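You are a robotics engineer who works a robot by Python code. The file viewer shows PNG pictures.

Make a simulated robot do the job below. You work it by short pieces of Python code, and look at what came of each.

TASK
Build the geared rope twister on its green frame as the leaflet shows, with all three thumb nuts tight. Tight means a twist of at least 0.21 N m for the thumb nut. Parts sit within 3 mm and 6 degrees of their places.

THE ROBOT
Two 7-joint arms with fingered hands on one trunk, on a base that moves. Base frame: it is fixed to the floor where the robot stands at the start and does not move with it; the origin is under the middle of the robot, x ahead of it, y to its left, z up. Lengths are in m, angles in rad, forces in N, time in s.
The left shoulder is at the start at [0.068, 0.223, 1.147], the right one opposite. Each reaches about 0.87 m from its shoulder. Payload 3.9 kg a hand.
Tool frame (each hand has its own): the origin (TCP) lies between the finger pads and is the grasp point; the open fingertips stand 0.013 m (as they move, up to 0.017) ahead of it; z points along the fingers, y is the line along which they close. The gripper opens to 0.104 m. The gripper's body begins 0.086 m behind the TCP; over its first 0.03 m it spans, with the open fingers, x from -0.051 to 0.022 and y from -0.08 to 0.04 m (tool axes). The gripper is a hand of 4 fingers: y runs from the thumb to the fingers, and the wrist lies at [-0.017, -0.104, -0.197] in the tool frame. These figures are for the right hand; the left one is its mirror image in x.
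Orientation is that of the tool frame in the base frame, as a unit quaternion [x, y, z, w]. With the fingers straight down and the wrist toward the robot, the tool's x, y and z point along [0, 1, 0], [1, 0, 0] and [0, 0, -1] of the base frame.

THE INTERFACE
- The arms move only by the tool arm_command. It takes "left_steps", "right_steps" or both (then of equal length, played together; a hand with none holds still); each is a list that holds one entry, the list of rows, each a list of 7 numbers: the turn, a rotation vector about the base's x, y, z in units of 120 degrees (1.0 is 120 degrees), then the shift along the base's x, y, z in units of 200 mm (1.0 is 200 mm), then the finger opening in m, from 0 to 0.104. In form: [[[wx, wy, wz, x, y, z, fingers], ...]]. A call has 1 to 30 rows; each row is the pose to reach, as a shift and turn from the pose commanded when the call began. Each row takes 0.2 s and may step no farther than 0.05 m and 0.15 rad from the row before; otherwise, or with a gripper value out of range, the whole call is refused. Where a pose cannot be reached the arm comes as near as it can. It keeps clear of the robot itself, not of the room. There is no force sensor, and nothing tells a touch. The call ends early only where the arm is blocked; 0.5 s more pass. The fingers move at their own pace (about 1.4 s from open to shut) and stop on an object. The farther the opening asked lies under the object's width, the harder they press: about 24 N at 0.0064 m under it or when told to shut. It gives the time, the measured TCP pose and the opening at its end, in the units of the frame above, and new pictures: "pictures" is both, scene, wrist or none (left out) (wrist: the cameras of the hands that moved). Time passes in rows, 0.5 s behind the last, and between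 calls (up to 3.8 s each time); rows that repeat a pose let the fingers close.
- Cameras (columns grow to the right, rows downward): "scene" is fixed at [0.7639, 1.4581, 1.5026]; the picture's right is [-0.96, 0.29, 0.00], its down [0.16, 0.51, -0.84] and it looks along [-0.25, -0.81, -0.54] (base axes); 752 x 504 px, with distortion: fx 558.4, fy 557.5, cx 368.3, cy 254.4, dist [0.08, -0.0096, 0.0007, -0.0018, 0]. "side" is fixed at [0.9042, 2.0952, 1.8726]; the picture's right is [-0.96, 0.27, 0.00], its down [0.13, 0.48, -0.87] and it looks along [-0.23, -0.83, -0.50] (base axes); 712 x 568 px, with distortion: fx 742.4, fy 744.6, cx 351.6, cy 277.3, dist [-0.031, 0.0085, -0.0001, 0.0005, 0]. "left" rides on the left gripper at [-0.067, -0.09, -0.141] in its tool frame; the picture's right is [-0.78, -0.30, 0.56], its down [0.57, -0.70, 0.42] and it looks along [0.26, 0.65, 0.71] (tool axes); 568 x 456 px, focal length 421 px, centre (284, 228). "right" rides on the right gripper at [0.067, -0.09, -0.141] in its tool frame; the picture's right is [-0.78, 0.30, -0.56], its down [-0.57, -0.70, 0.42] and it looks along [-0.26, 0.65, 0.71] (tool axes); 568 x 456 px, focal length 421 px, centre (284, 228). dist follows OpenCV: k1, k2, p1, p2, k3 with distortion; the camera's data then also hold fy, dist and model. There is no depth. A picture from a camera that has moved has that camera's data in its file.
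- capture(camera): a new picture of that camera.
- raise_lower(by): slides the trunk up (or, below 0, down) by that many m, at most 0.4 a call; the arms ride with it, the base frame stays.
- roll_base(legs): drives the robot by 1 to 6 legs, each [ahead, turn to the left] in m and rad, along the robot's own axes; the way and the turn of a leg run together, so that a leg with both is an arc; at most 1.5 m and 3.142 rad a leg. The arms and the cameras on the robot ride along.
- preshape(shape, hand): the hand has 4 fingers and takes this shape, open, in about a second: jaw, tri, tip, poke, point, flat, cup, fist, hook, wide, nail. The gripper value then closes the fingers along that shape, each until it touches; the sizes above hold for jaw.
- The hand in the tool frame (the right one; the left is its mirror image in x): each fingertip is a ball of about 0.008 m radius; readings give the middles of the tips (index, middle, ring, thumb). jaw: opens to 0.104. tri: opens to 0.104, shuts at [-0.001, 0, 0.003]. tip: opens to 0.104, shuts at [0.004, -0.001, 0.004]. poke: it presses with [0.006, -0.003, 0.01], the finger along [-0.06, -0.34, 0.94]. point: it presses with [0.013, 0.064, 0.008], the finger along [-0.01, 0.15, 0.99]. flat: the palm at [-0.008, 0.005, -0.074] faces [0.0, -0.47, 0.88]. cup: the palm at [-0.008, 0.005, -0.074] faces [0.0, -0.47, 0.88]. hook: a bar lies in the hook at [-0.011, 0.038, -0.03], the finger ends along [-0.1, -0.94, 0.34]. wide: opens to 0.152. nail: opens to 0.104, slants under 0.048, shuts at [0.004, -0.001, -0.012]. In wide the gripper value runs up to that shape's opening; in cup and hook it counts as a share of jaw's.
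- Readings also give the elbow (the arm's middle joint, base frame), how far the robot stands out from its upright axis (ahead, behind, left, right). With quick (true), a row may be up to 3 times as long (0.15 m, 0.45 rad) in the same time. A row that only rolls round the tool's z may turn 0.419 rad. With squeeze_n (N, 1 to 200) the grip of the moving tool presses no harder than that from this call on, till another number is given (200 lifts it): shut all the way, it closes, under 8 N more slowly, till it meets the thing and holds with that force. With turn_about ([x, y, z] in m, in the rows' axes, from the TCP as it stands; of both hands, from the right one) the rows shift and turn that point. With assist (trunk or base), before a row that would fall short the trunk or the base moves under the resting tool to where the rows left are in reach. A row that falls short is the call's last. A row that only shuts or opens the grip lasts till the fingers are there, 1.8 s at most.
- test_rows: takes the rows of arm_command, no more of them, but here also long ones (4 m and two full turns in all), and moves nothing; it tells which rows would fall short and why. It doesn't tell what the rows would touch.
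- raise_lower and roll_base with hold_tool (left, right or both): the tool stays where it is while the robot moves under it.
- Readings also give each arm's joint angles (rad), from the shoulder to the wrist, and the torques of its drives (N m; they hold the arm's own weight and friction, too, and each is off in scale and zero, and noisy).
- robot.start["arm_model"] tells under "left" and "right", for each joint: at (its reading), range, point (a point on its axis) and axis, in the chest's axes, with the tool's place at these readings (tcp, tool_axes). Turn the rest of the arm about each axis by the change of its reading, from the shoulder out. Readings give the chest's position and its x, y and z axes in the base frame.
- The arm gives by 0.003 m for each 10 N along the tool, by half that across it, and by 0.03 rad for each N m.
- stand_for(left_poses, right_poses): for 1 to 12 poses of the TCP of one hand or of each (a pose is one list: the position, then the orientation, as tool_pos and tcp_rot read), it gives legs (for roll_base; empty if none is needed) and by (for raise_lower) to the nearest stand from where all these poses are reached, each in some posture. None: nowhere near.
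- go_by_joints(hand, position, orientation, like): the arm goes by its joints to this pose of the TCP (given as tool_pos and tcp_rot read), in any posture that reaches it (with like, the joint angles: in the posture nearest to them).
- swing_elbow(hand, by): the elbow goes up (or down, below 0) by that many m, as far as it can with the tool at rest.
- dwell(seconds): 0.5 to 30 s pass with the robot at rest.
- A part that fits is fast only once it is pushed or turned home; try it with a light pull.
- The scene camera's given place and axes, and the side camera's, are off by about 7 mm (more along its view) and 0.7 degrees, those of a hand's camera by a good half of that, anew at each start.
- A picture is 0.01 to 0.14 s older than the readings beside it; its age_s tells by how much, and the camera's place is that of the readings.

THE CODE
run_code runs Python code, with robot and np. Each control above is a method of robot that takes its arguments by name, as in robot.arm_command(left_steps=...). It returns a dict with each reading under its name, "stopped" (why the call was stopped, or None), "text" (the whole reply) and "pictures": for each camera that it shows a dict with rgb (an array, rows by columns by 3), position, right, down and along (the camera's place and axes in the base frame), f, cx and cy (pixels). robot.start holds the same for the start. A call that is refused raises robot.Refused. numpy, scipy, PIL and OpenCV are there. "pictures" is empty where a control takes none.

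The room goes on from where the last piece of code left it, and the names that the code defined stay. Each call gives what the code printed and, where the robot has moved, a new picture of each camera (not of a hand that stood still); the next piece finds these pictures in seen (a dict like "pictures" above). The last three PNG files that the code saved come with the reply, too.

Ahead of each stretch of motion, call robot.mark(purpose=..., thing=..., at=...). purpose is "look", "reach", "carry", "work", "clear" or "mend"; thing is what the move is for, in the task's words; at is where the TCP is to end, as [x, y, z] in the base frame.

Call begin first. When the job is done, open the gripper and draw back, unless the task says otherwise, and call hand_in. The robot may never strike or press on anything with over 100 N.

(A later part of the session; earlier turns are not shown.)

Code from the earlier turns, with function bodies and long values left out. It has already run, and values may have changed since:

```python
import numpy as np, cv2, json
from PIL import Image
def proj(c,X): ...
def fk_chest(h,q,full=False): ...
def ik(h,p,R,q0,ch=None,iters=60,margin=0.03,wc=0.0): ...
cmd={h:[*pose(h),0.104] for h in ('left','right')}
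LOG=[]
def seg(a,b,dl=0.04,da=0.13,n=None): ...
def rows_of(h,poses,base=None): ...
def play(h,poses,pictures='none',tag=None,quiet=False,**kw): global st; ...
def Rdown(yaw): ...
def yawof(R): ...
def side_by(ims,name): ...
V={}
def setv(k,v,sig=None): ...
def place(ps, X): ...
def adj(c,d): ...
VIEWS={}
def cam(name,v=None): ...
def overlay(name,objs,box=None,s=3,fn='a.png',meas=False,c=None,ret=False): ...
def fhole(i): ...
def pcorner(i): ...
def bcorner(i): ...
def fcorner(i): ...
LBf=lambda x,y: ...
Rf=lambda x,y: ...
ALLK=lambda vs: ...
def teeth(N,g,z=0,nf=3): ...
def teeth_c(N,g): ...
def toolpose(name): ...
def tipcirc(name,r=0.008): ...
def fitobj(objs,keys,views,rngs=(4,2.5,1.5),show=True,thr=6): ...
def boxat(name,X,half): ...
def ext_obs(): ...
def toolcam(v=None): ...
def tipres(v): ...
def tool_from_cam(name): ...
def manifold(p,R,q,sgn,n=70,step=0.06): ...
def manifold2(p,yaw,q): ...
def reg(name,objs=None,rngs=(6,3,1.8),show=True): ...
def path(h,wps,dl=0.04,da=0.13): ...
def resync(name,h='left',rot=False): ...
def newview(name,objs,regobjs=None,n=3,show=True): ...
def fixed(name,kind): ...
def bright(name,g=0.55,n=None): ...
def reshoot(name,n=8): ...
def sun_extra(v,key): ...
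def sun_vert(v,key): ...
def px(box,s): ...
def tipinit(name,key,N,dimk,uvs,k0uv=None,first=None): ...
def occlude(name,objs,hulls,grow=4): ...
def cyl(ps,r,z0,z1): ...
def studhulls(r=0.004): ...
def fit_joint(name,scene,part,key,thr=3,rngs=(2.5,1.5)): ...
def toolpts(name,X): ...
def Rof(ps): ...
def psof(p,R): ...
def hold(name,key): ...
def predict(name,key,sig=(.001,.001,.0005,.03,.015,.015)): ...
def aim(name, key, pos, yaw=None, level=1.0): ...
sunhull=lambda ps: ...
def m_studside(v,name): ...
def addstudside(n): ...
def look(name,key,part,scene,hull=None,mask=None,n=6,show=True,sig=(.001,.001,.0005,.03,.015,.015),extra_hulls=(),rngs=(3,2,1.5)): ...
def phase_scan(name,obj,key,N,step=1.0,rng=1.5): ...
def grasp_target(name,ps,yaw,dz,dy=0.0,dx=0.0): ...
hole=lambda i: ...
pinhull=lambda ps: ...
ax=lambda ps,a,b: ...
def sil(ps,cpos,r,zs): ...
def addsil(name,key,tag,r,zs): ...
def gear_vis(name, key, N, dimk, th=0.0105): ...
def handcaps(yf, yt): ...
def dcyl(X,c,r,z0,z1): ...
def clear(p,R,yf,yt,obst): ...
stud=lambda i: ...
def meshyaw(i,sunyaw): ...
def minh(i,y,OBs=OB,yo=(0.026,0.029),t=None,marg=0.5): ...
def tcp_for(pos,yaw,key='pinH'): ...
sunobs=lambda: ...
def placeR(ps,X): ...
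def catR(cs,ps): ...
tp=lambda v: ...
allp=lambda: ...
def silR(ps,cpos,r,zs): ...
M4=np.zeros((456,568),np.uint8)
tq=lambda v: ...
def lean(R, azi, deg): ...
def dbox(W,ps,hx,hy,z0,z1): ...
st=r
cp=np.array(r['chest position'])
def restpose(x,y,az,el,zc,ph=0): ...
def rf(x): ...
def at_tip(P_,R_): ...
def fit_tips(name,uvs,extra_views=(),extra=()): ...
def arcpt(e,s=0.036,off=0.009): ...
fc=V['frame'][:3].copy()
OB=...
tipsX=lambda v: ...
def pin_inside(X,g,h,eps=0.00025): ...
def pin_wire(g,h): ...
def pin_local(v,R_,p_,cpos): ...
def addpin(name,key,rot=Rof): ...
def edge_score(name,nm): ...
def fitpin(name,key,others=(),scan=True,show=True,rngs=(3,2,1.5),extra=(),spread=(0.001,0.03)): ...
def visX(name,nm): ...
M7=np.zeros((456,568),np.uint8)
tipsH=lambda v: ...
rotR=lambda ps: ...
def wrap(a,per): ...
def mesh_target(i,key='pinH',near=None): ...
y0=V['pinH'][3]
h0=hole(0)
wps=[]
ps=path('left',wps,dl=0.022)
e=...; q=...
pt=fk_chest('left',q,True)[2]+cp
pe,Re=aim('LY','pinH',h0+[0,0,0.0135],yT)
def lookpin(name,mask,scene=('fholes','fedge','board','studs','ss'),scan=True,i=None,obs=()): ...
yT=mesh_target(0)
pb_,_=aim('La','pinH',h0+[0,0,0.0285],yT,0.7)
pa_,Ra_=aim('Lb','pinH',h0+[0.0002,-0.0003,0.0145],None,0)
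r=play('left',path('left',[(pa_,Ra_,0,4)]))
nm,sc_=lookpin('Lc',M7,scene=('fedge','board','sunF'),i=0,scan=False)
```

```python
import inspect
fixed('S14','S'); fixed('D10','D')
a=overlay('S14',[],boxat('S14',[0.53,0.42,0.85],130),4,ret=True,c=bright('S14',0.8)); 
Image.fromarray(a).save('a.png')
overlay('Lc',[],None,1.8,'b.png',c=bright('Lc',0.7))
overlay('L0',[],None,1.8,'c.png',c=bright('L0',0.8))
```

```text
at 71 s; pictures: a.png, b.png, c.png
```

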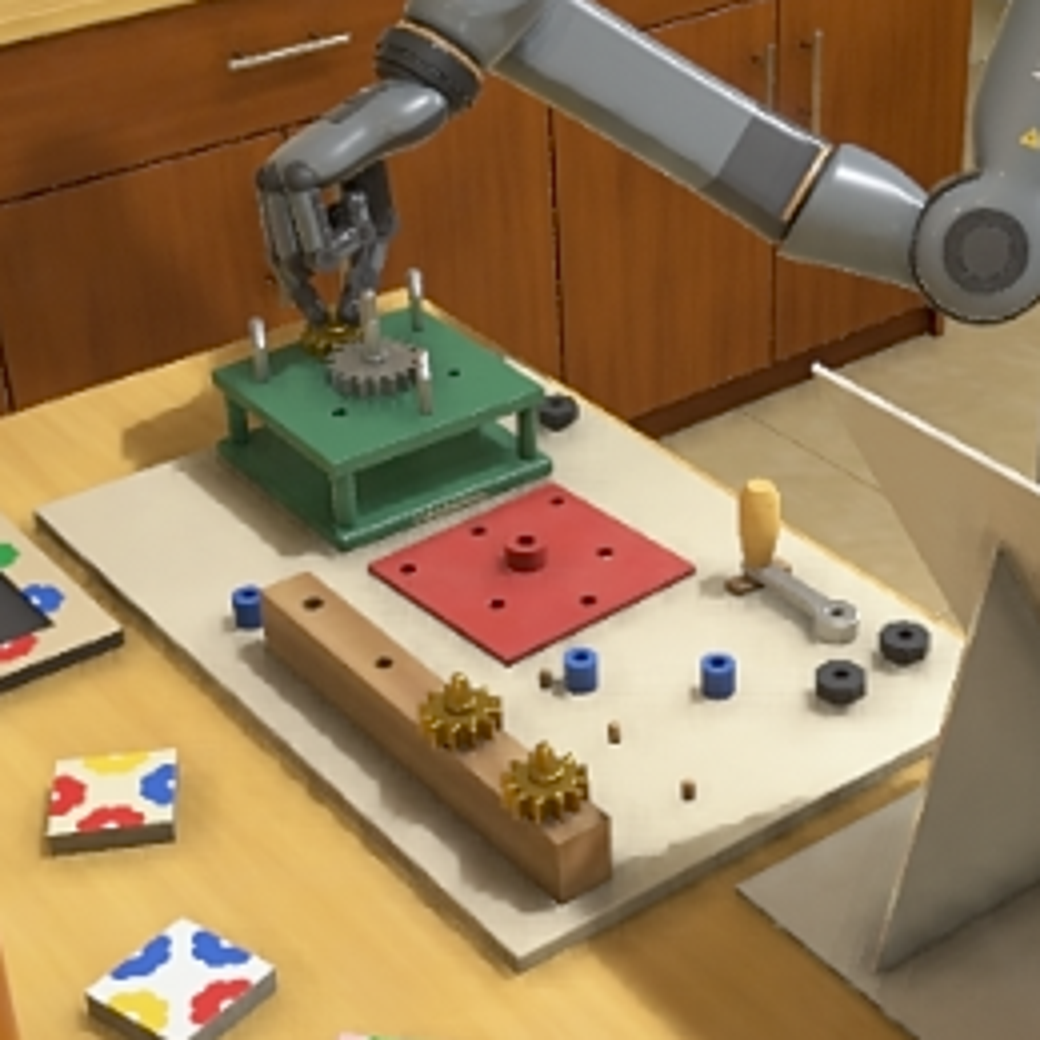

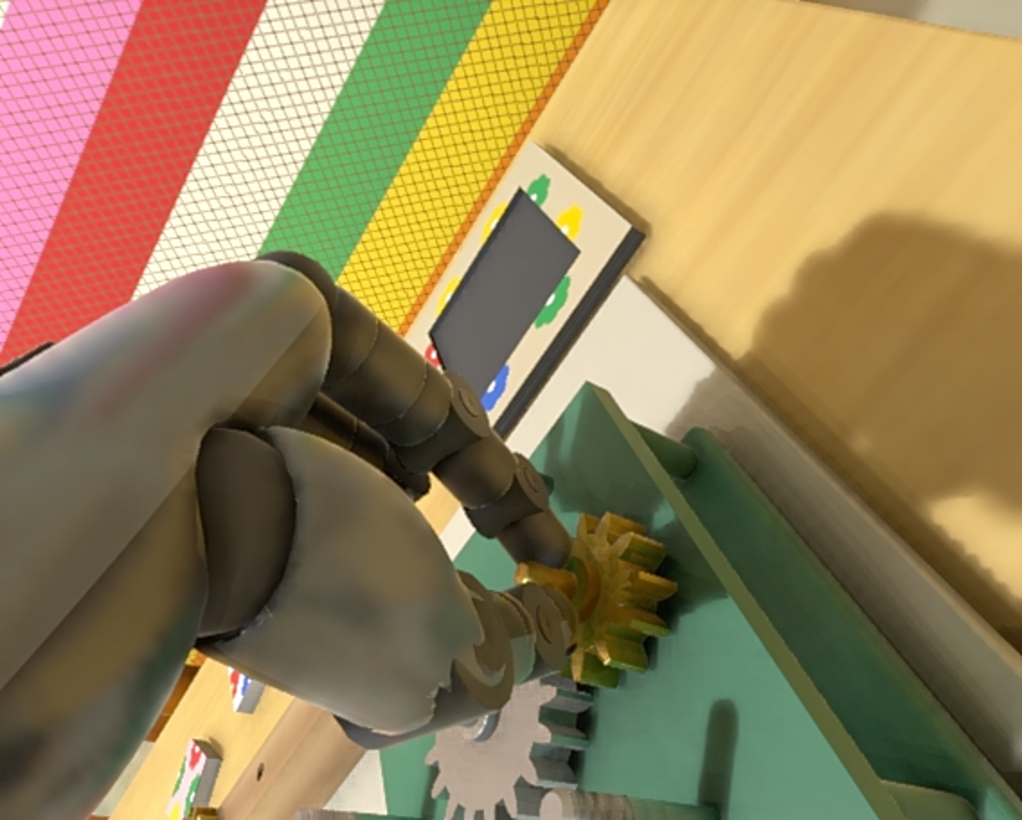

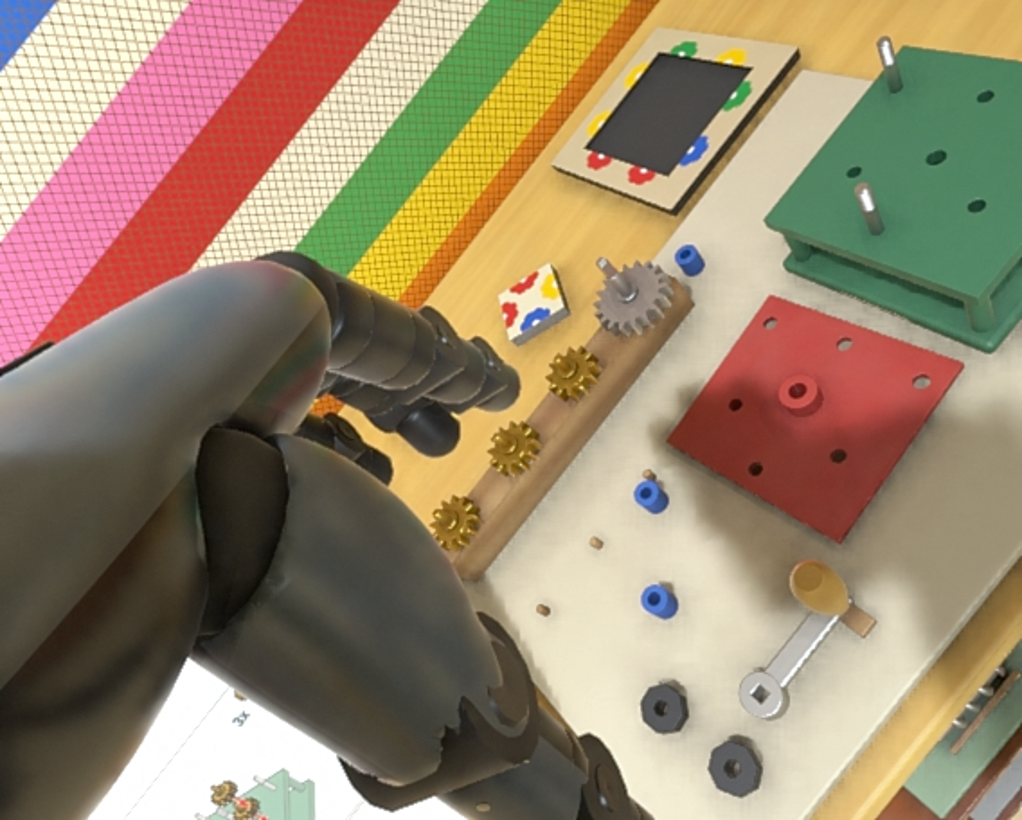

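```python
for h,tag,c,r in LOG:
    if h=='left':
        print(tag,r['left_shape'],round(c[2],4),r['left_finger_gap'],(np.array(r['left_fingertips'])[[0,1,3]]*1000).round(1).tolist(),'err',((np.array(r['left_tool_pos'])-c[0])*1000).round(1), 'p',c[0].round(3),'yaw',round(yawof(c[1])))
ims=[]
for n in VIEWS:
    if VIEWS[n]['kind']=='L':
        u=proj(cam(n),[V['pin1'][:3],V['pin2'][:3]]); print(n,u.round().tolist(),np.linalg.norm(cam(n)['position']-V['pin1'][:3]).round(3))
```

```text
leaflet jaw 0.104 0.1035 [[-12.4, 58.9, 2.8], [10.6, 60.4, 4.1], [0.4, -60.0, 1.1]] err [-0.4 -2.2  0.2] p [0.194 0.723 1.235] yaw -13
wayA tri 0.09 0.0869 [[-11.7, 52.5, 4.0], [11.6, 52.7, 3.7], [-0.5, -53.5, 1.6]] err [-1.2  0.1  1. ] p [0.5  0.43 1.06] yaw -12
sunpre tri 0.085 0.0817 [[-11.4, 49.7, 3.9], [11.0, 49.1, 4.5], [0.2, -51.0, 1.9]] err [-0.2  1.7 -1.3] p [0.635 0.455 0.945] yaw 15
sunat tri 0.078 0.0781 [[-11.5, 47.9, 3.8], [11.5, 48.7, 3.8], [-0.4, -48.5, 2.3]] err [-2.3  0.2 46.9] p [0.655 0.46  0.861] yaw 21
None tri 0.078 0.0755 [[-10.3, 46.4, 4.0], [11.5, 47.0, 3.9], [-0.3, -47.8, 1.7]] err [ 0.   0.3 -0.7] p [0.489 0.434 1.029] yaw -14
sunat tri 0.078 0.0755 [[-10.3, 46.4, 4.0], [11.5, 47.0, 3.9], [-0.3, -47.8, 1.7]] err [ 0.1  1.  -0.7] p [0.655 0.459 0.862] yaw 21
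sungrip tri 0.0 0.0536 [[-10.6, 34.3, 3.6], [10.6, 31.9, 3.9], [-0.4, -39.1, 2.6]] err [0.  1.4 0.4] p [0.654 0.459 0.861] yaw 21
None tri 0.0 0.0497 [[-10.2, 32.0, 4.5], [10.6, 31.9, 3.9], [1.0, -36.3, 2.2]] err [-0.7  0.1 -1.1] p [0.579 0.268 0.948] yaw 21
None tri 0.0 0.0497 [[-10.2, 32.0, 4.5], [10.6, 31.9, 3.9], [1.0, -36.3, 2.2]] err [-0.7 -0.7 -0.6] p [0.577 0.27  0.903] yaw 24
None tri 0.0 0.0494 [[-10.2, 32.0, 4.5], [10.6, 31.9, 3.9], [1.0, -36.3, 2.2]] err [-1.6 -0.7 -1. ] p [0.579 0.271 0.897] yaw 23
None tri 0.0 0.0479 [[-10.2, 32.0, 4.5], [10.8, 30.7, 2.7], [0.7, -33.7, 2.3]] err [-1.2  1.5  0.4] p [0.579 0.271 0.887] yaw 23
None tri 0.072 0.07 [[-11.1, 43.8, 5.0], [10.4, 44.3, 4.3], [-0.3, -45.4, 2.0]] err [-0.7 -1.7  0.2] p [0.578 0.269 0.957] yaw 18
None tri 0.06 0.0605 [[-9.6, 37.9, 3.6], [10.6, 38.2, 3.5], [0.1, -38.9, 3.2]] err [-1.4 -0.  -0.4] p [0.624 0.522 0.906] yaw 18
None tri 0.056 0.0557 [[-10.1, 35.6, 3.8], [11.2, 35.0, 3.8], [0.5, -37.4, 2.7]] err [-0.3  0.3 -1.7] p [0.63  0.525 0.859] yaw 21
None tri 0.0 0.0311 [[-8.3, 24.3, 3.9], [10.6, 21.3, 4.1], [-0.1, -26.2, 3.1]] err [-0.8  0.  -1.1] p [0.63  0.525 0.859] yaw 21
None tri 0.0 0.0283 [[-9.6, 22.8, 4.0], [10.5, 20.0, 4.1], [-1.0, -25.2, 3.9]] err [-0.6 -1.6 -1.1] p [0.625 0.485 0.969] yaw 21
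None tri 0.0 0.0001 [[-6.8, 4.1, 4.7], [10.5, 1.0, 2.2], [-0.2, -5.4, 2.2]] err [-0.9  1.  -0.7] p [0.535 0.274 0.93 ] yaw 94
None tri 0.104 0.0575 [[-9.6, 36.4, 3.8], [10.6, 39.0, 4.3], [1.4, -37.4, 3.1]] err [-0.1 -0.8 -1.1] p [0.602 0.474 0.926] yaw 9
None tip 0.03 0.0433 [[-9.4, 25.4, 4.5], [11.3, -3.4, -44.9], [0.3, -33.4, 2.9]] err [-0.4 -2.1 -0.8] p [0.602 0.478 0.886] yaw 9
None tip 0.022 0.0214 [[-7.7, 16.9, 4.5], [11.5, -4.1, -45.7], [0.1, -18.5, 3.5]] err [-0.5 -1.8 -0.7] p [0.602 0.481 0.857] yaw 24
None tip 0.0 0.0009 [[-7.8, 7.0, 4.1], [11.0, -2.6, -51.5], [1.0, -9.1, 3.0]] err [-0.9 -1.7 -1. ] p [0.602 0.481 0.857] yaw 24
None tip 0.0 0.0 [[-7.8, 7.0, 4.1], [11.0, -3.1, -56.6], [1.7, -9.0, 2.6]] err [-0.1 -0.1 -0.8] p [0.599 0.479 0.879] yaw 24
None tip 0.0 0.0 [[-7.8, 7.0, 4.1], [10.8, -2.2, -56.2], [1.2, -8.8, 4.0]] err [ 0.5 -0.2  1.2] p [0.713 0.33  0.878] yaw 30
None tip 0 0.0001 [[-7.0, 4.2, 3.7], [10.8, -2.2, -56.2], [1.5, -5.0, 2.3]] err [ 0.3 -0.3  1.9] p [0.73  0.297 0.825] yaw 28
None tip 0.0 0.0001 [[-7.0, 4.2, 3.7], [10.8, -2.2, -56.2], [1.5, -5.0, 2.3]] err [-0.7 -0.6  1.6] p [0.728 0.332 0.875] yaw 30
None tip 0 0.0001 [[-7.4, 2.8, 4.4], [11.1, -2.5, -55.6], [2.4, -6.1, 2.0]] err [-1.5 -1.3  2.3] p [0.731 0.289 0.831] yaw 30
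None tip 0.026 0.0269 [[-9.2, 20.2, 3.4], [11.2, -4.2, -45.9], [-0.1, -22.2, 3.1]] err [-0.4 -1.9 -1.5] p [0.724 0.358 0.858] yaw 26
None tip 0.022 0.0209 [[-8.5, 18.1, 5.2], [11.2, -4.2, -45.9], [0.2, -21.0, 3.3]] err [-1.   0.3 -0.2] p [0.727 0.334 0.84 ] yaw 25
None tip 0.0 0.0079 [[-6.8, 7.1, 2.8], [11.0, -3.2, -54.2], [-0.6, -11.6, 2.2]] err [ 0.6 -1.1 -0.5] p [0.728 0.333 0.838] yaw 25
None tip 0 0.006 [[-7.5, 5.0, 3.3], [11.4, -2.0, -57.9], [0.2, -10.6, 1.7]] err [ 2.2 -0.6  0.3] p [0.734 0.277 0.883] yaw 31
None tip 0.0 0.0059 [[-7.5, 5.0, 3.3], [11.4, -2.0, -57.9], [0.3, -11.2, 2.3]] err [-1.6  1.4  1.1] p [0.593 0.228 0.943] yaw 14
None tip 0.0 0.0059 [[-7.5, 5.0, 3.3], [11.4, -2.0, -57.9], [0.3, -11.2, 2.3]] err [ 0.2 -0.2 -1. ] p [0.596 0.228 0.918] yaw 11
None tip 0.0 0.0059 [[-7.5, 5.0, 3.3], [11.4, -2.0, -57.9], [0.3, -11.2, 2.3]] err [-0.8  0.2 -2.2] p [0.596 0.229 0.905] yaw 11
L0 [[285.0, 249.0], [252.0, 291.0]] 0.551
LA [[241.0, 412.0], [205.0, 478.0]] 0.45
LB [[194.0, 465.0], [124.0, 519.0]] 0.32
LC [[151.0, 473.0], [75.0, 519.0]] 0.295
LD [[217.0, 405.0], [180.0, 476.0]] 0.428
LE [[77.0, 480.0], [-4.0, 533.0]] 0.268
LF [[76.0, 478.0], [-5.0, 531.0]] 0.267
LG [[61.0, 390.0], [17.0, 423.0]] 0.483
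LH [[18.0, 356.0], [-26.0, 388.0]] 0.464
LI [[10.0, 359.0], [-34.0, 392.0]] 0.459
LJ [[0.0, 358.0], [-45.0, 391.0]] 0.455
LK [[65.0, 404.0], [21.0, 439.0]] 0.486
LL [[233.0, 415.0], [145.0, 476.0]] 0.249
LM [[169.0, 413.0], [72.0, 476.0]] 0.216
LN [[249.0, 427.0], [179.0, 469.0]] 0.324
LO [[299.0, 26.0], [265.0, 15.0]] 0.451
LP [[151.0, 415.0], [72.0, 493.0]] 0.266
LQ [[116.0, 349.0], [39.0, 401.0]] 0.256
LR [[147.0, 354.0], [72.0, 402.0]] 0.268
LS [[-34.0, 507.0], [-85.0, 527.0]] 0.403
LT [[35.0, 519.0], [19.0, 533.0]] 0.456
LU [[32.0, 529.0], [-3.0, 544.0]] 0.42
LV [[-716.0, 595.0], [-1222.0, 685.0]] 0.277
LW [[-1056.0, 646.0], [-1800.0, 785.0]] 0.288
LX [[-1104.0, 660.0], [-1885.0, 806.0]] 0.289
LY [[87.0, 497.0], [65.0, 507.0]] 0.489
La [[144.0, 459.0], [118.0, 493.0]] 0.531
Lb [[114.0, 475.0], [88.0, 512.0]] 0.52
Lc [[102.0, 474.0], [76.0, 512.0]] 0.516
at 71 s; pictures: none, as the robot has not moved
```

```python
d=np.array([0.6292,0.5249])-V['sun'][:2]; print(d)
# rack step
setv('pin1',[0.6045,0.590,0.8598,V['pin1'][3]],[.003,.003,.0005,.5]); setv('pin2',[0.5802,0.655,0.8598,V['pin2'][3]],[.003,.003,.0005,.5])
ims=[]
for n in ['L0','LO','S14','D10']:
    for k in ['pin1','pin2']:
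        nm=addpin(n,k); b=boxat(n,V[k][:3],24 if n!='LO' else 26)
        ims.append(overlay(n,[visX(n,nm)[::3]],b,8 if n!='LO' else 7.4,ret=True,c=bright(n,0.7)))
side_by(ims[:4],'a.png'); side_by(ims[4:],'b.png')
```

```text
[-0.0236  0.0671]
at 71 s; pictures: a.png, b.png
```

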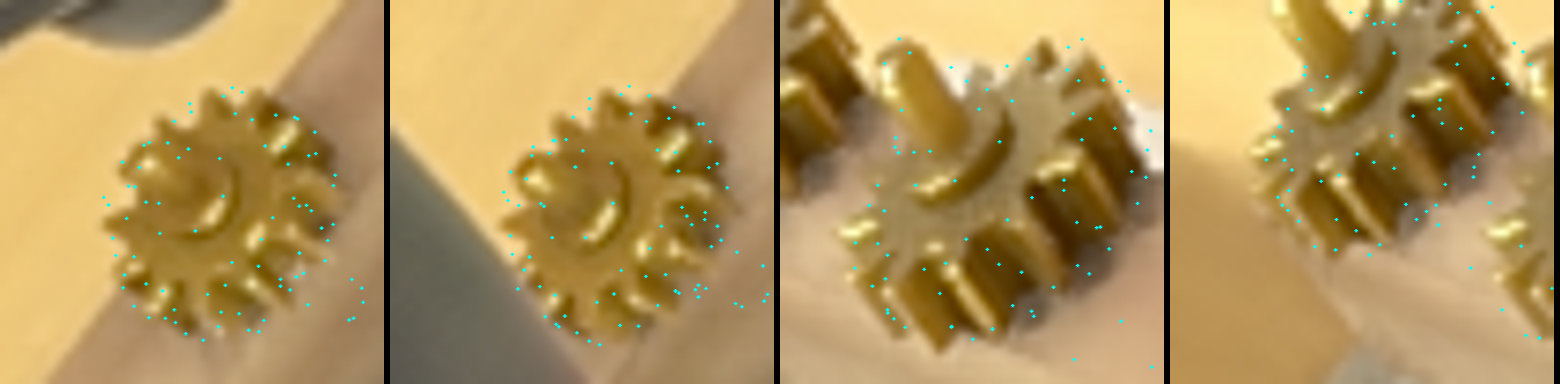

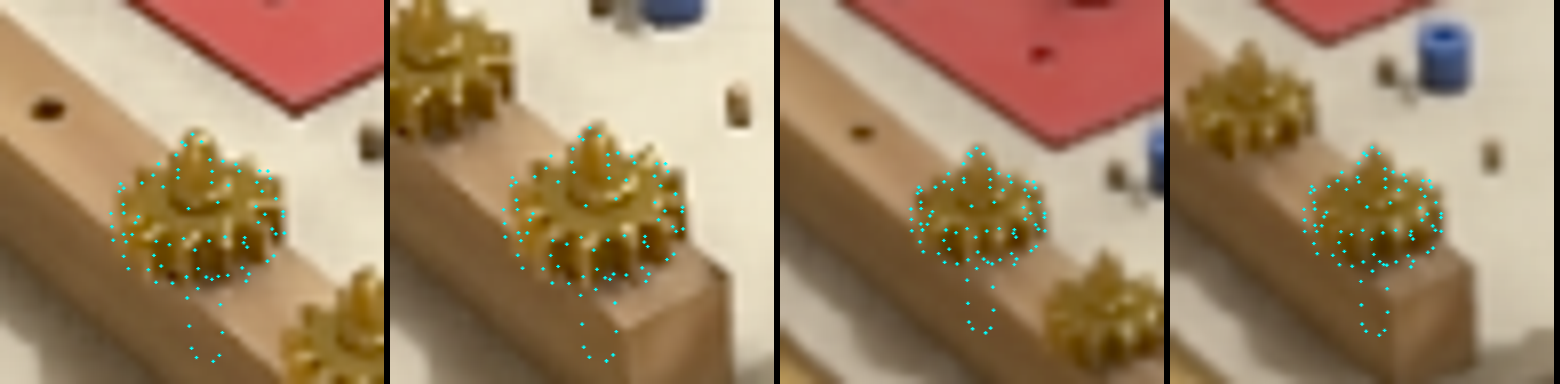

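```python
p,R,_=cmd['left']
R2=Rdown(15); P2=np.array([0.6035,0.5895,0.8598+0.0135]); hov=at_tip(P2+[0,0,0.024],R2)
robot.mark(purpose='clear',thing='brass pinion 1',at=[float(x) for x in p+[0,0,0.055]])
poses=path('left',[(p,R,0.016,1),(p+[0,-0.001,0.012],R,0.016,1),(p+[0.001,-0.002,0.055],R,0.018,2)])
print(robot.test_rows(left_steps=rows_of('left',poses+seg(poses[-1],(np.array([0.60,0.36,0.962]),lean(R2,-103,10),0.024),0.045)+seg((np.array([0.60,0.36,0.962]),lean(R2,-103,10),0.024),(hov+[0,-0.04,0.025],R2,0.024),0.045)))['text'][:300])
r=play('left',poses)
robot.mark(purpose='reach',thing='brass pinion 2',at=[float(x) for x in hov])
poses=path('left',[(np.array([0.60,0.36,0.962]),lean(R2,-103,10),0.024),(hov+[0,-0.04,0.022],R2,0.024),(hov+[0,-0.008,0.007],R2,0.024,1),(hov,R2,0.024,1)],0.045)
r=play('left',poses)
```

```text
every row is in reach
left fingertips at the last pose, as now bent (base frame): [[0.611, 0.548, 0.922], [0.599, 0.563, 0.983], [0.591, 0.58, 0.99], [0.593, 0.55, 0.923]]
t=73.0 left pos [0.5955 0.225  0.958 ] err [-1.209  -1.5627 -1.632 ] rot err [ 0.002  -0.0054 -0.0022] gap 0.017 stopped None
   q [ 0.426  0.244 -0.339  1.93  -0.302 -1.702  0.456] tau [13.71  0.36  3.89  6.01 -1.05  0.55 -0.03] chest [0.0, 0.0008, 1.1667]
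t=75.5 left pos [0.6039 0.5938 0.9008] err [-0.0795  0.5733  0.3436] rot err [ 0.0016 -0.0012 -0.0024] gap 0.0224 stopped None
   q [ 0.476  0.642  0.412  1.3    0.464 -1.36  -0.122] tau [13.4  10.68  3.17  7.23 -0.65  0.79  0.05] chest [0.0, 0.0007, 1.1665]
at 75 s; pictures: scene, left, side
```

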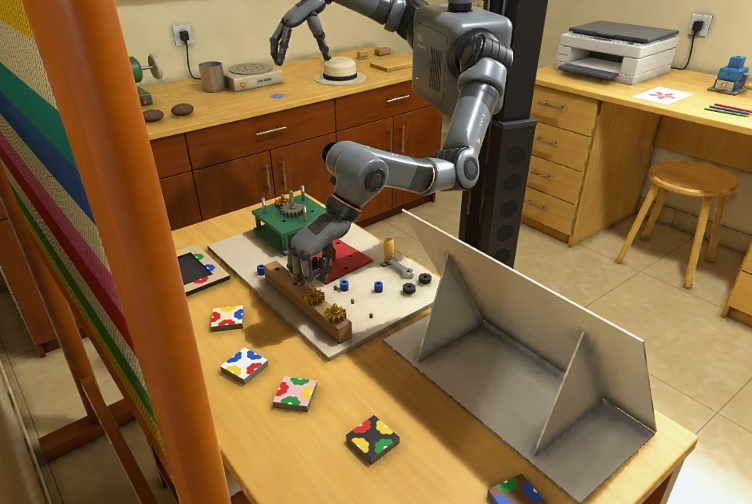

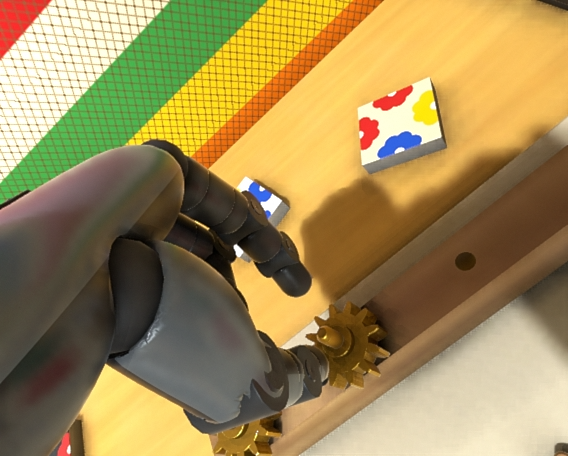

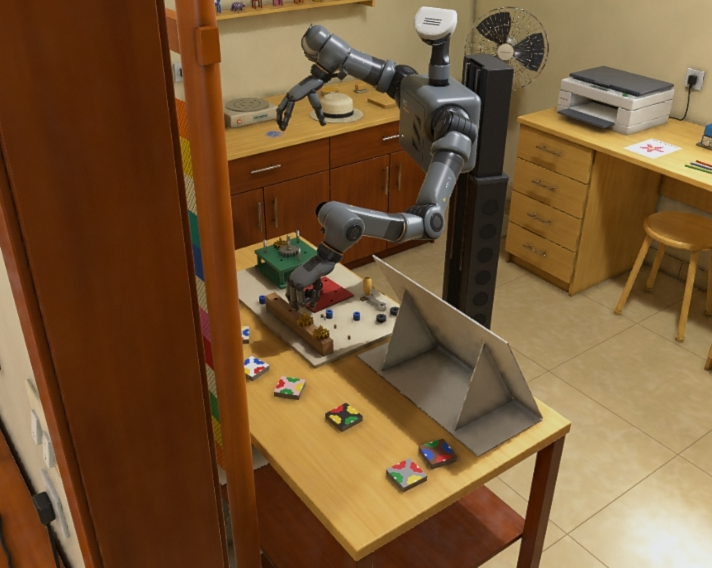

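```python
look('Ld',None,None,[],None,M4)
VIEWS['Ld'].setdefault('exvis',{})['pin1']=lambda X: X[:,2]>0.847
setv('pin1',V['pin1'],[.003,.003,.0003,.5])
nm=fitpin('Ld','pin1',spread=(0.0015,0.03))
b=boxat('Ld',V['pin1'][:3],75)
a1=overlay('Ld',[visX('Ld',nm)],b,6,ret=True,c=bright('Ld',0.7))
fixed('S15','S'); fixed('D11','D')
V['pinA']=np.r_[hole(0)+[0,0,0.0135],V['pinH'][3],0,0]
a2=overlay('S15',[],boxat('S15',fc,45),10,ret=True,c=bright('S15',0.8))
side_by([a1,a2],'a.png')
print(st['left_fingertips'])
```

```text
Ld tool [602.5034 592.6413 901.6287] err [-1.4761 -0.5854  1.1722] rot [ 0.002  -0.0001 -0.0026]
scan [(np.float64(-3.0), np.float64(5.6)), (np.float64(-2.95), np.float64(5.8)), (np.float64(-2.17), np.float64(10.6)), (np.float64(-2.11), np.float64(30.7)), (np.float64(-2.0), np.float64(16.3)), (np.float64(-1.88), np.float64(24.0))]
Ld/Wpin1_Ld:197,0.49
   pin1 [602.55 588.16 860.14  98.42] +- [0.11 0.12 0.26 2.21]
[[-0.0093, 0.0191, 0.0042], [0.0114, -0.0043, -0.0462], [0.0295, -0.0068, -0.0536], [-0.0003, -0.0196, 0.0031]]
at 75 s; pictures: a.png
```

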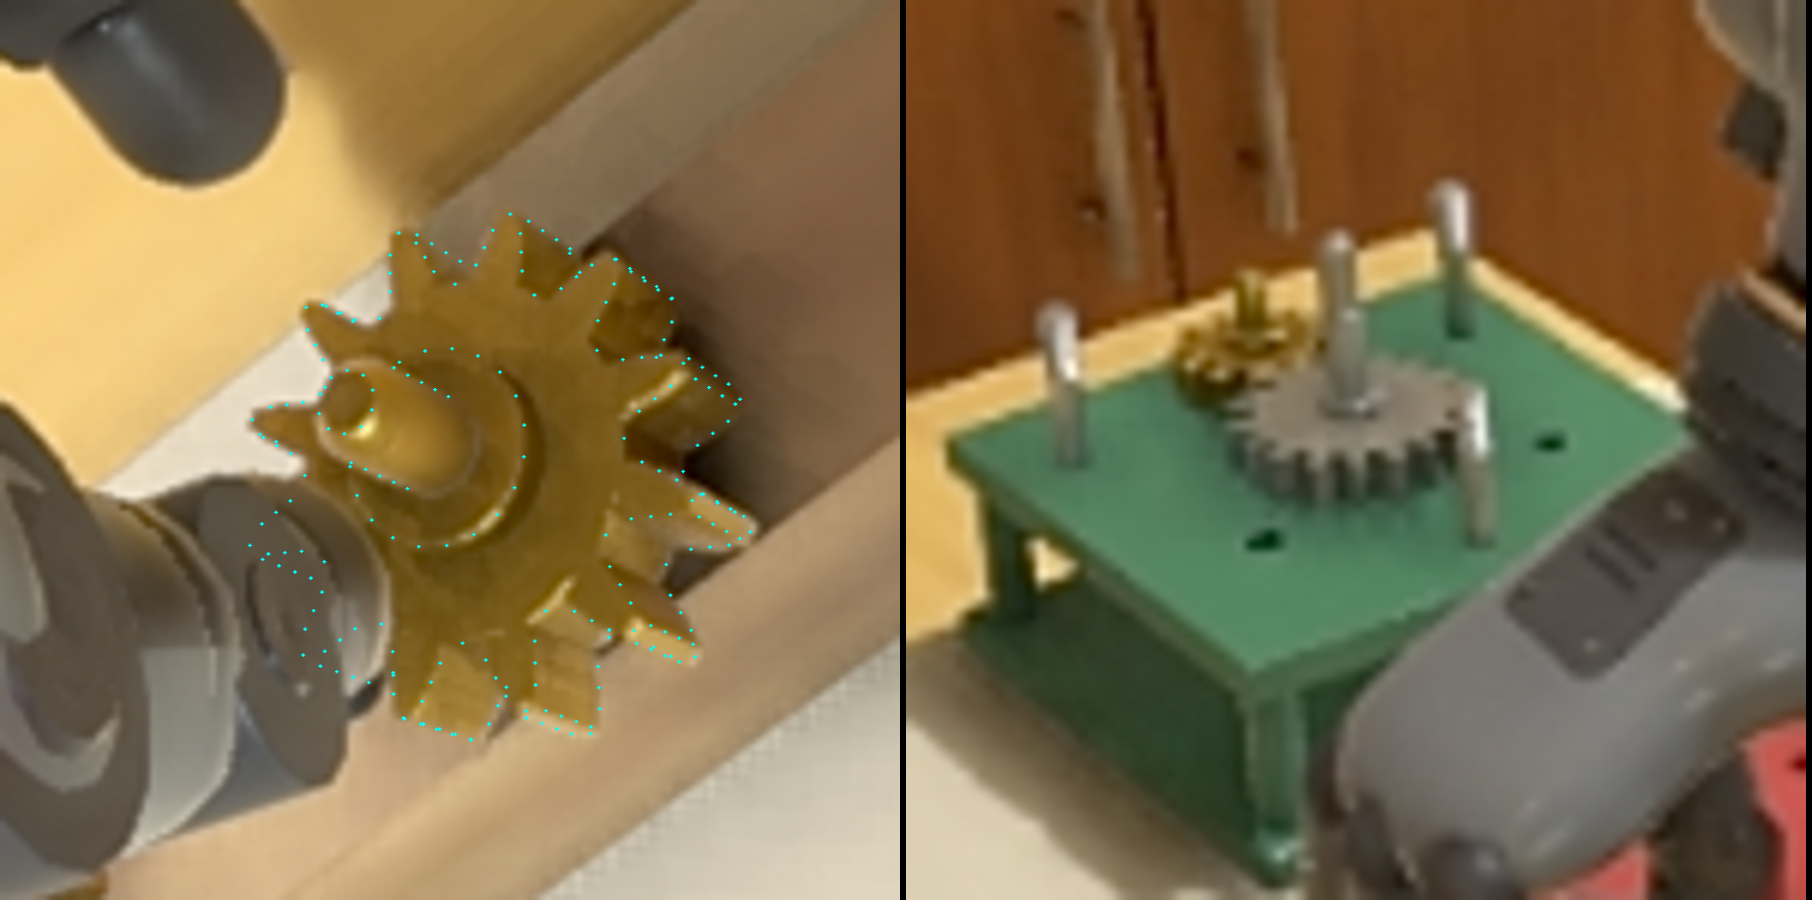

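```python
def goto_tool(name,pt,Rt=None):
    p,R=tool_from_cam(name)
    return cmd['left'][0]+(np.array(pt)-p),(cmd['left'][1] if Rt is None else Rt@R.T@cmd['left'][1])
tm=np.array([-0.0036,-0.0016,0.0035])
pc,Rc=tool_from_cam('Ld'); P=V['pin1'][:3]+[0,0,0.013]
pg,Rg=goto_tool('Ld',P-Rc@tm)
print(pg,cmd['left'][0])
robot.mark(purpose='reach',thing='brass pinion 2',at=[float(x) for x in pg])
r=play('left',path('left',[(pg+[0,0,0.008],Rg,0.022,1),(pg,Rg,0.02,1),(pg,Rg,0.0,1),(pg,Rg,0.0,2)]),squeeze_n=10)
print(r['left_fingertips'])
look('Le',None,None,[],None,M7)
VIEWS['Le'].setdefault('exvis',{})['pinH']=lambda X: X[:,2]>0.847
setv('pinH',np.r_[V['pin1'],0,0],[.001,.001,.0005,.2,.02,.02])
nm=fitpin('Le','pinH',scan=True); hold('Le','pinH')
overlay('Le',[visX('Le',nm)],boxat('Le',V['pinH'][:3],80),6,'a.png',c=bright('Le',0.7))
```

```text
[0.6047 0.5926 0.8755] [0.604  0.5932 0.9005]
t=77.6 left pos [0.6043 0.5912 0.8764] err [-0.3519 -1.4312  0.9256] rot err [ 0.0016 -0.0012 -0.0024] gap 0.0035 stopped None
   q [ 0.454  0.62   0.403  1.276  0.456 -1.302 -0.127] tau [13.24 10.48  3.21  6.88 -0.62  0.56 -0.01] chest [-0.0001, 0.0007, 1.1665]
[[-0.0074, 0.005, 0.0034], [0.0107, -0.0034, -0.0515], [0.0303, -0.0076, -0.0601], [0.0011, -0.0129, 0.0034]]
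Le tool [604.9674 589.9346 875.6584] err [ 0.3155 -2.6966  0.1841] rot [ 0.0023 -0.0031 -0.0031]
scan [(np.float64(-2.83), np.float64(-0.1)), (np.float64(-2.76), np.float64(-0.5)), (np.float64(-2.74), np.float64(-1.9)), (np.float64(-1.93), np.float64(8.9)), (np.float64(-1.9), np.float64(15.7)), (np.float64(-1.86), np.float64(-11.3))]
Le/WpinH_Le:127,0.40
   pinH [603.01 587.42 860.2   -7.37  -9.49  13.54] +- [0.13 0.16 0.33 4.01 7.19 7.39]
in hand [-1.9521 -2.5945 15.4436]
at 78 s; pictures: scene, left, side, a.png
```

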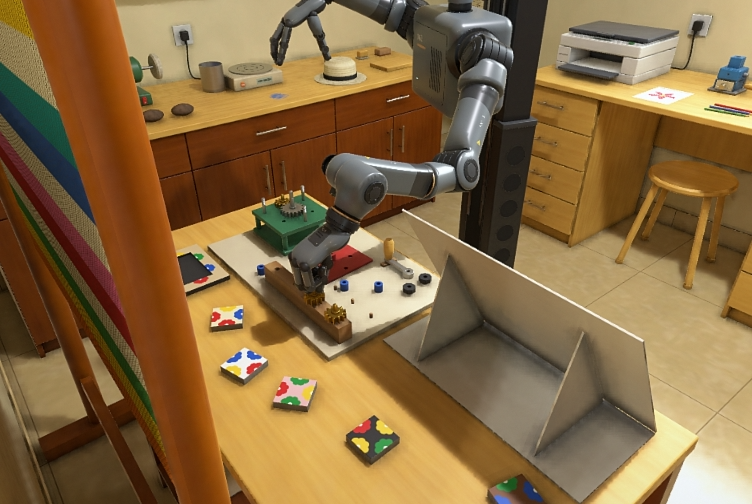

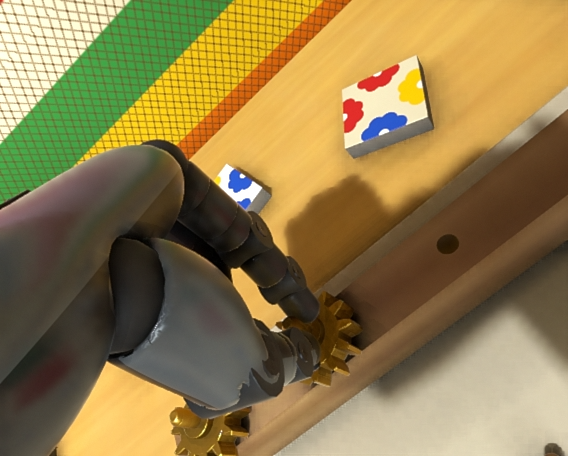

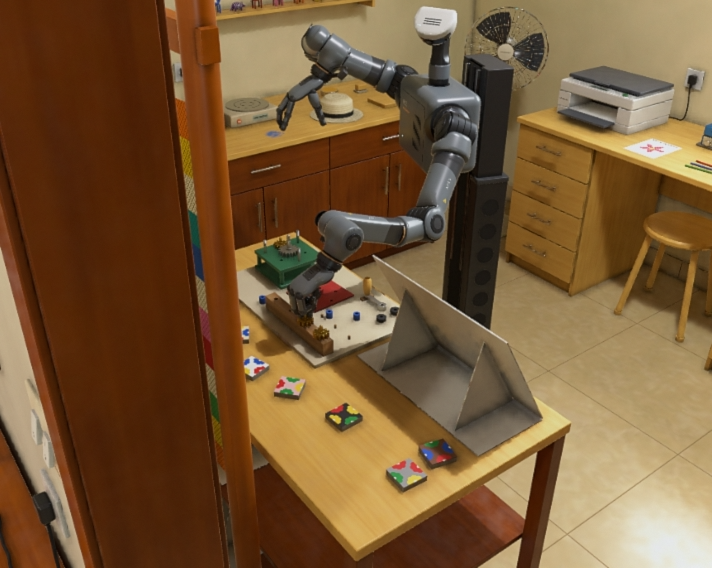

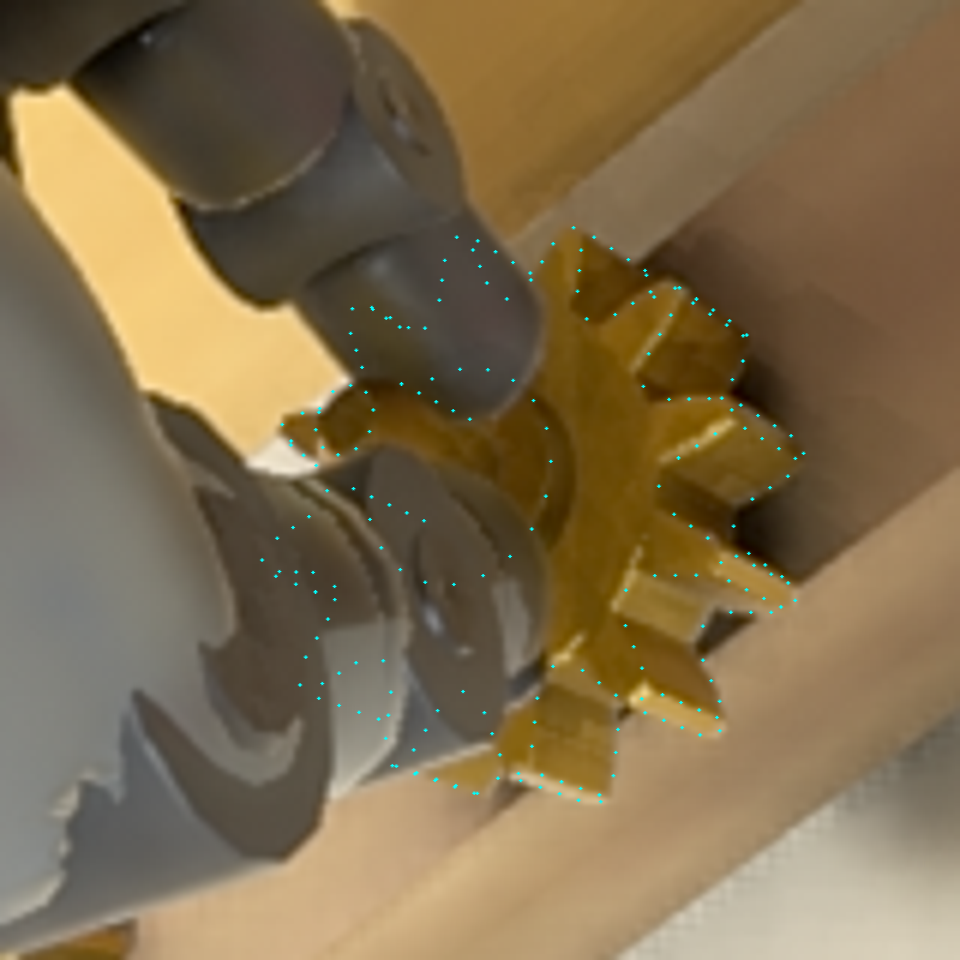

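```python
p,R,_=cmd['left']
robot.mark(purpose='carry',thing='brass pinion 2',at=[float(x) for x in hole(2)+[0,0,0.030]])
r=play('left',path('left',[(p+[0,0.0005,0.008],R,0.0,1),(p+[0,0.0005,0.026],R,0.0,1)]))
print(r['left_fingertips'])
look('Lf','pinH',None,[],pinhull,M7)
VIEWS['Lf'].setdefault('exvis',{})['pinH']=lambda X: X[:,2]>0.848
predict('Lf','pinH',(.002,.002,.001,.3,.04,.04))
nm=fitpin('Lf','pinH',scan=True); hold('Lf','pinH')
overlay('Lf',[visX('Lf',nm)],boxat('Lf',V['pinH'][:3],100),5,'a.png',c=bright('Lf',0.7))
```

```text
t=78.5 left pos [0.6043 0.5914 0.9018] err [-0.3519 -1.7312  0.3256] rot err [ 0.0016 -0.0012 -0.0024] gap 0.0023 stopped None
   q [ 0.476  0.642  0.407  1.302  0.463 -1.358 -0.117] tau [14.99 11.94  3.58  7.53 -0.65  0.76  0.01] chest [0.0, 0.0009, 1.1665]
[[-0.0076, 0.0042, 0.0043], [0.0112, -0.002, -0.0566], [0.0298, -0.0051, -0.0645], [0.0012, -0.0123, 0.0029]]
Lf tool [605.9879 591.6948 901.9413] err [ 1.336  -1.4364  0.4669] rot [ 0.001  -0.0015 -0.0012]
scan [(np.float64(-2.76), np.float64(-6.4)), (np.float64(-2.75), np.float64(-6.9)), (np.float64(-2.73), np.float64(-6.4)), (np.float64(-2.2), np.float64(-1.4)), (np.float64(-2.13), np.float64(-14.1)), (np.float64(-2.0), np.float64(10.9))]
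Lf/WpinH_Lf:128,0.45
   pinH [ 604.53  589.79  885.72 -112.22  -44.75   51.48] +- [0.16 0.19 0.41 3.56 8.29 6.79]
in hand [-1.4794 -1.9286 16.2191]
at 79 s; pictures: scene, left, side, a.png
```

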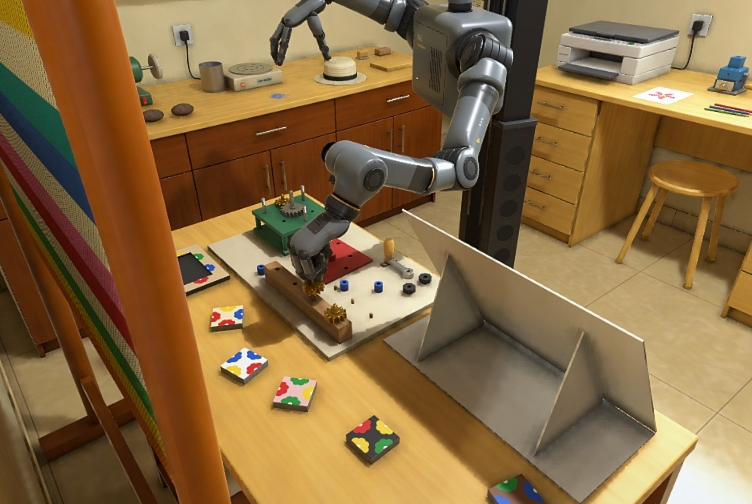

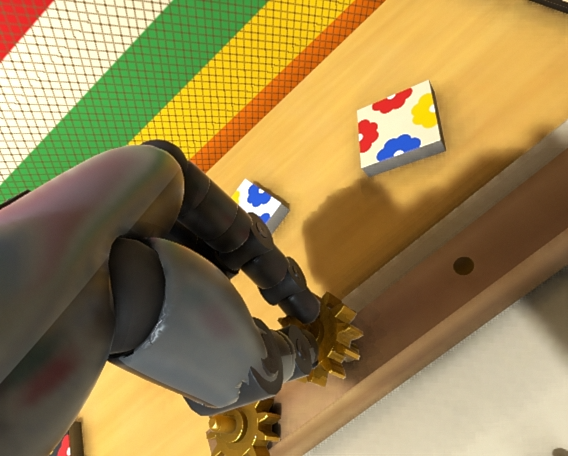

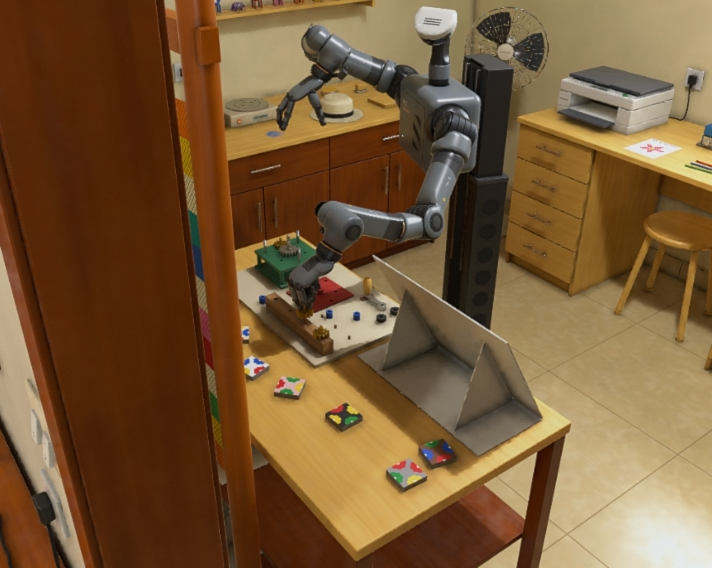

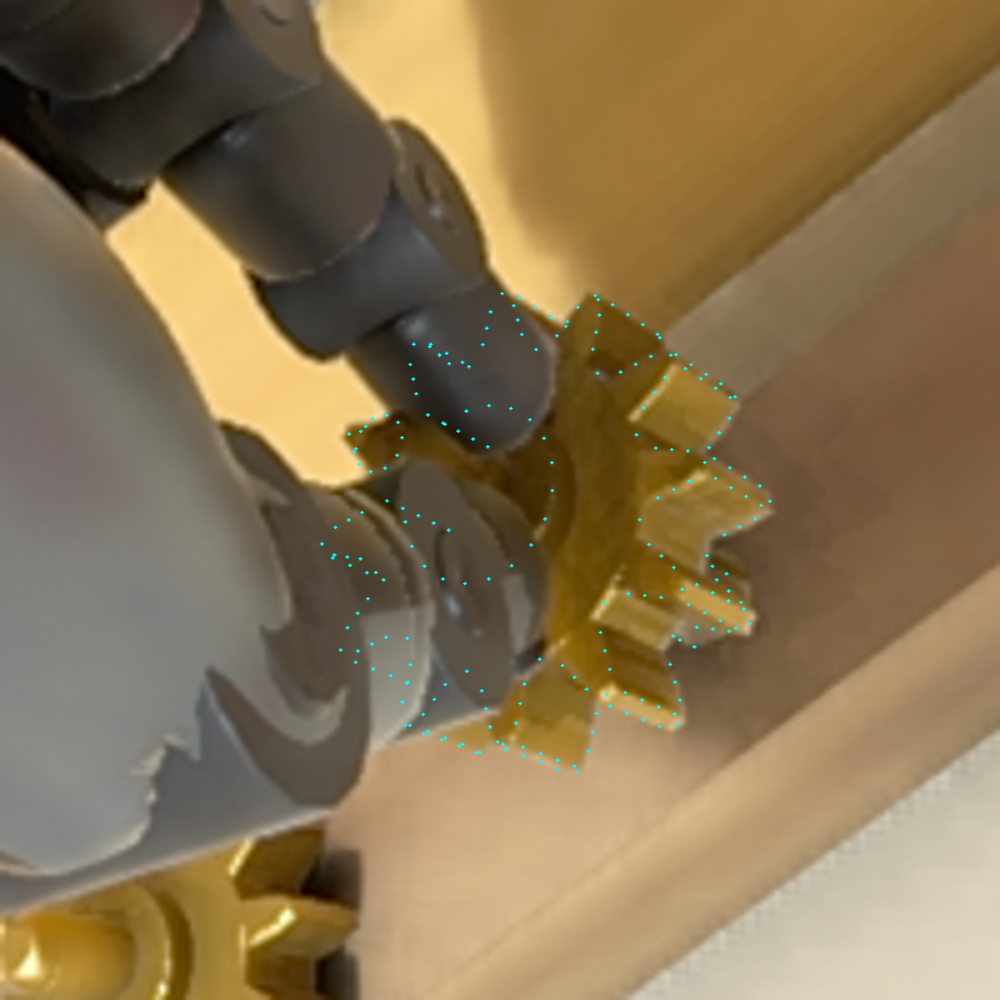

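```python
r=robot.dwell(seconds=1.5); st=r
print(r['left_fingertips'],r['left_finger_gap'])
look('Lg','pinH',None,[],pinhull,M7)
VIEWS['Lg'].setdefault('exvis',{})['pinH']=lambda X: X[:,2]>0.848
predict('Lg','pinH',(.002,.002,.001,.3,.04,.04))
nm=fitpin('Lg','pinH',scan=False); hold('Lg','pinH')
b=boxat('Lf',V['pinH'][:3],70)
side_by([overlay(n,[],b,5,ret=True,c=bright(n,0.55)) for n in ['Le','Lf','Lg']],'a.png')
fixed('S16','S'); fixed('D12','D')
side_by([overlay(n,[],boxat(n,V['pinH'][:3],30),13,ret=True,c=bright(n,0.7)) for n in ['S16','D12']],'b.png')
```

```text
[[-0.0076, 0.0042, 0.0043], [0.0112, -0.002, -0.0566], [0.0298, -0.0051, -0.0645], [0.0009, -0.0125, 0.0016]] 0.0019
Lg tool [606.1698 591.9786 901.6218] err [ 1.5178 -1.1526  0.1474] rot [ 0.001  -0.0013 -0.0014]
Lg/WpinH_Lg:129,0.42
   pinH [ 604.81  590.23  885.22 -131.19  -67.93   63.43] +- [0.16 0.19 0.41 3.48 8.97 7.13]
in hand [-1.3505 -1.7918 16.3979]
at 80 s; pictures: scene, side, b.png
```

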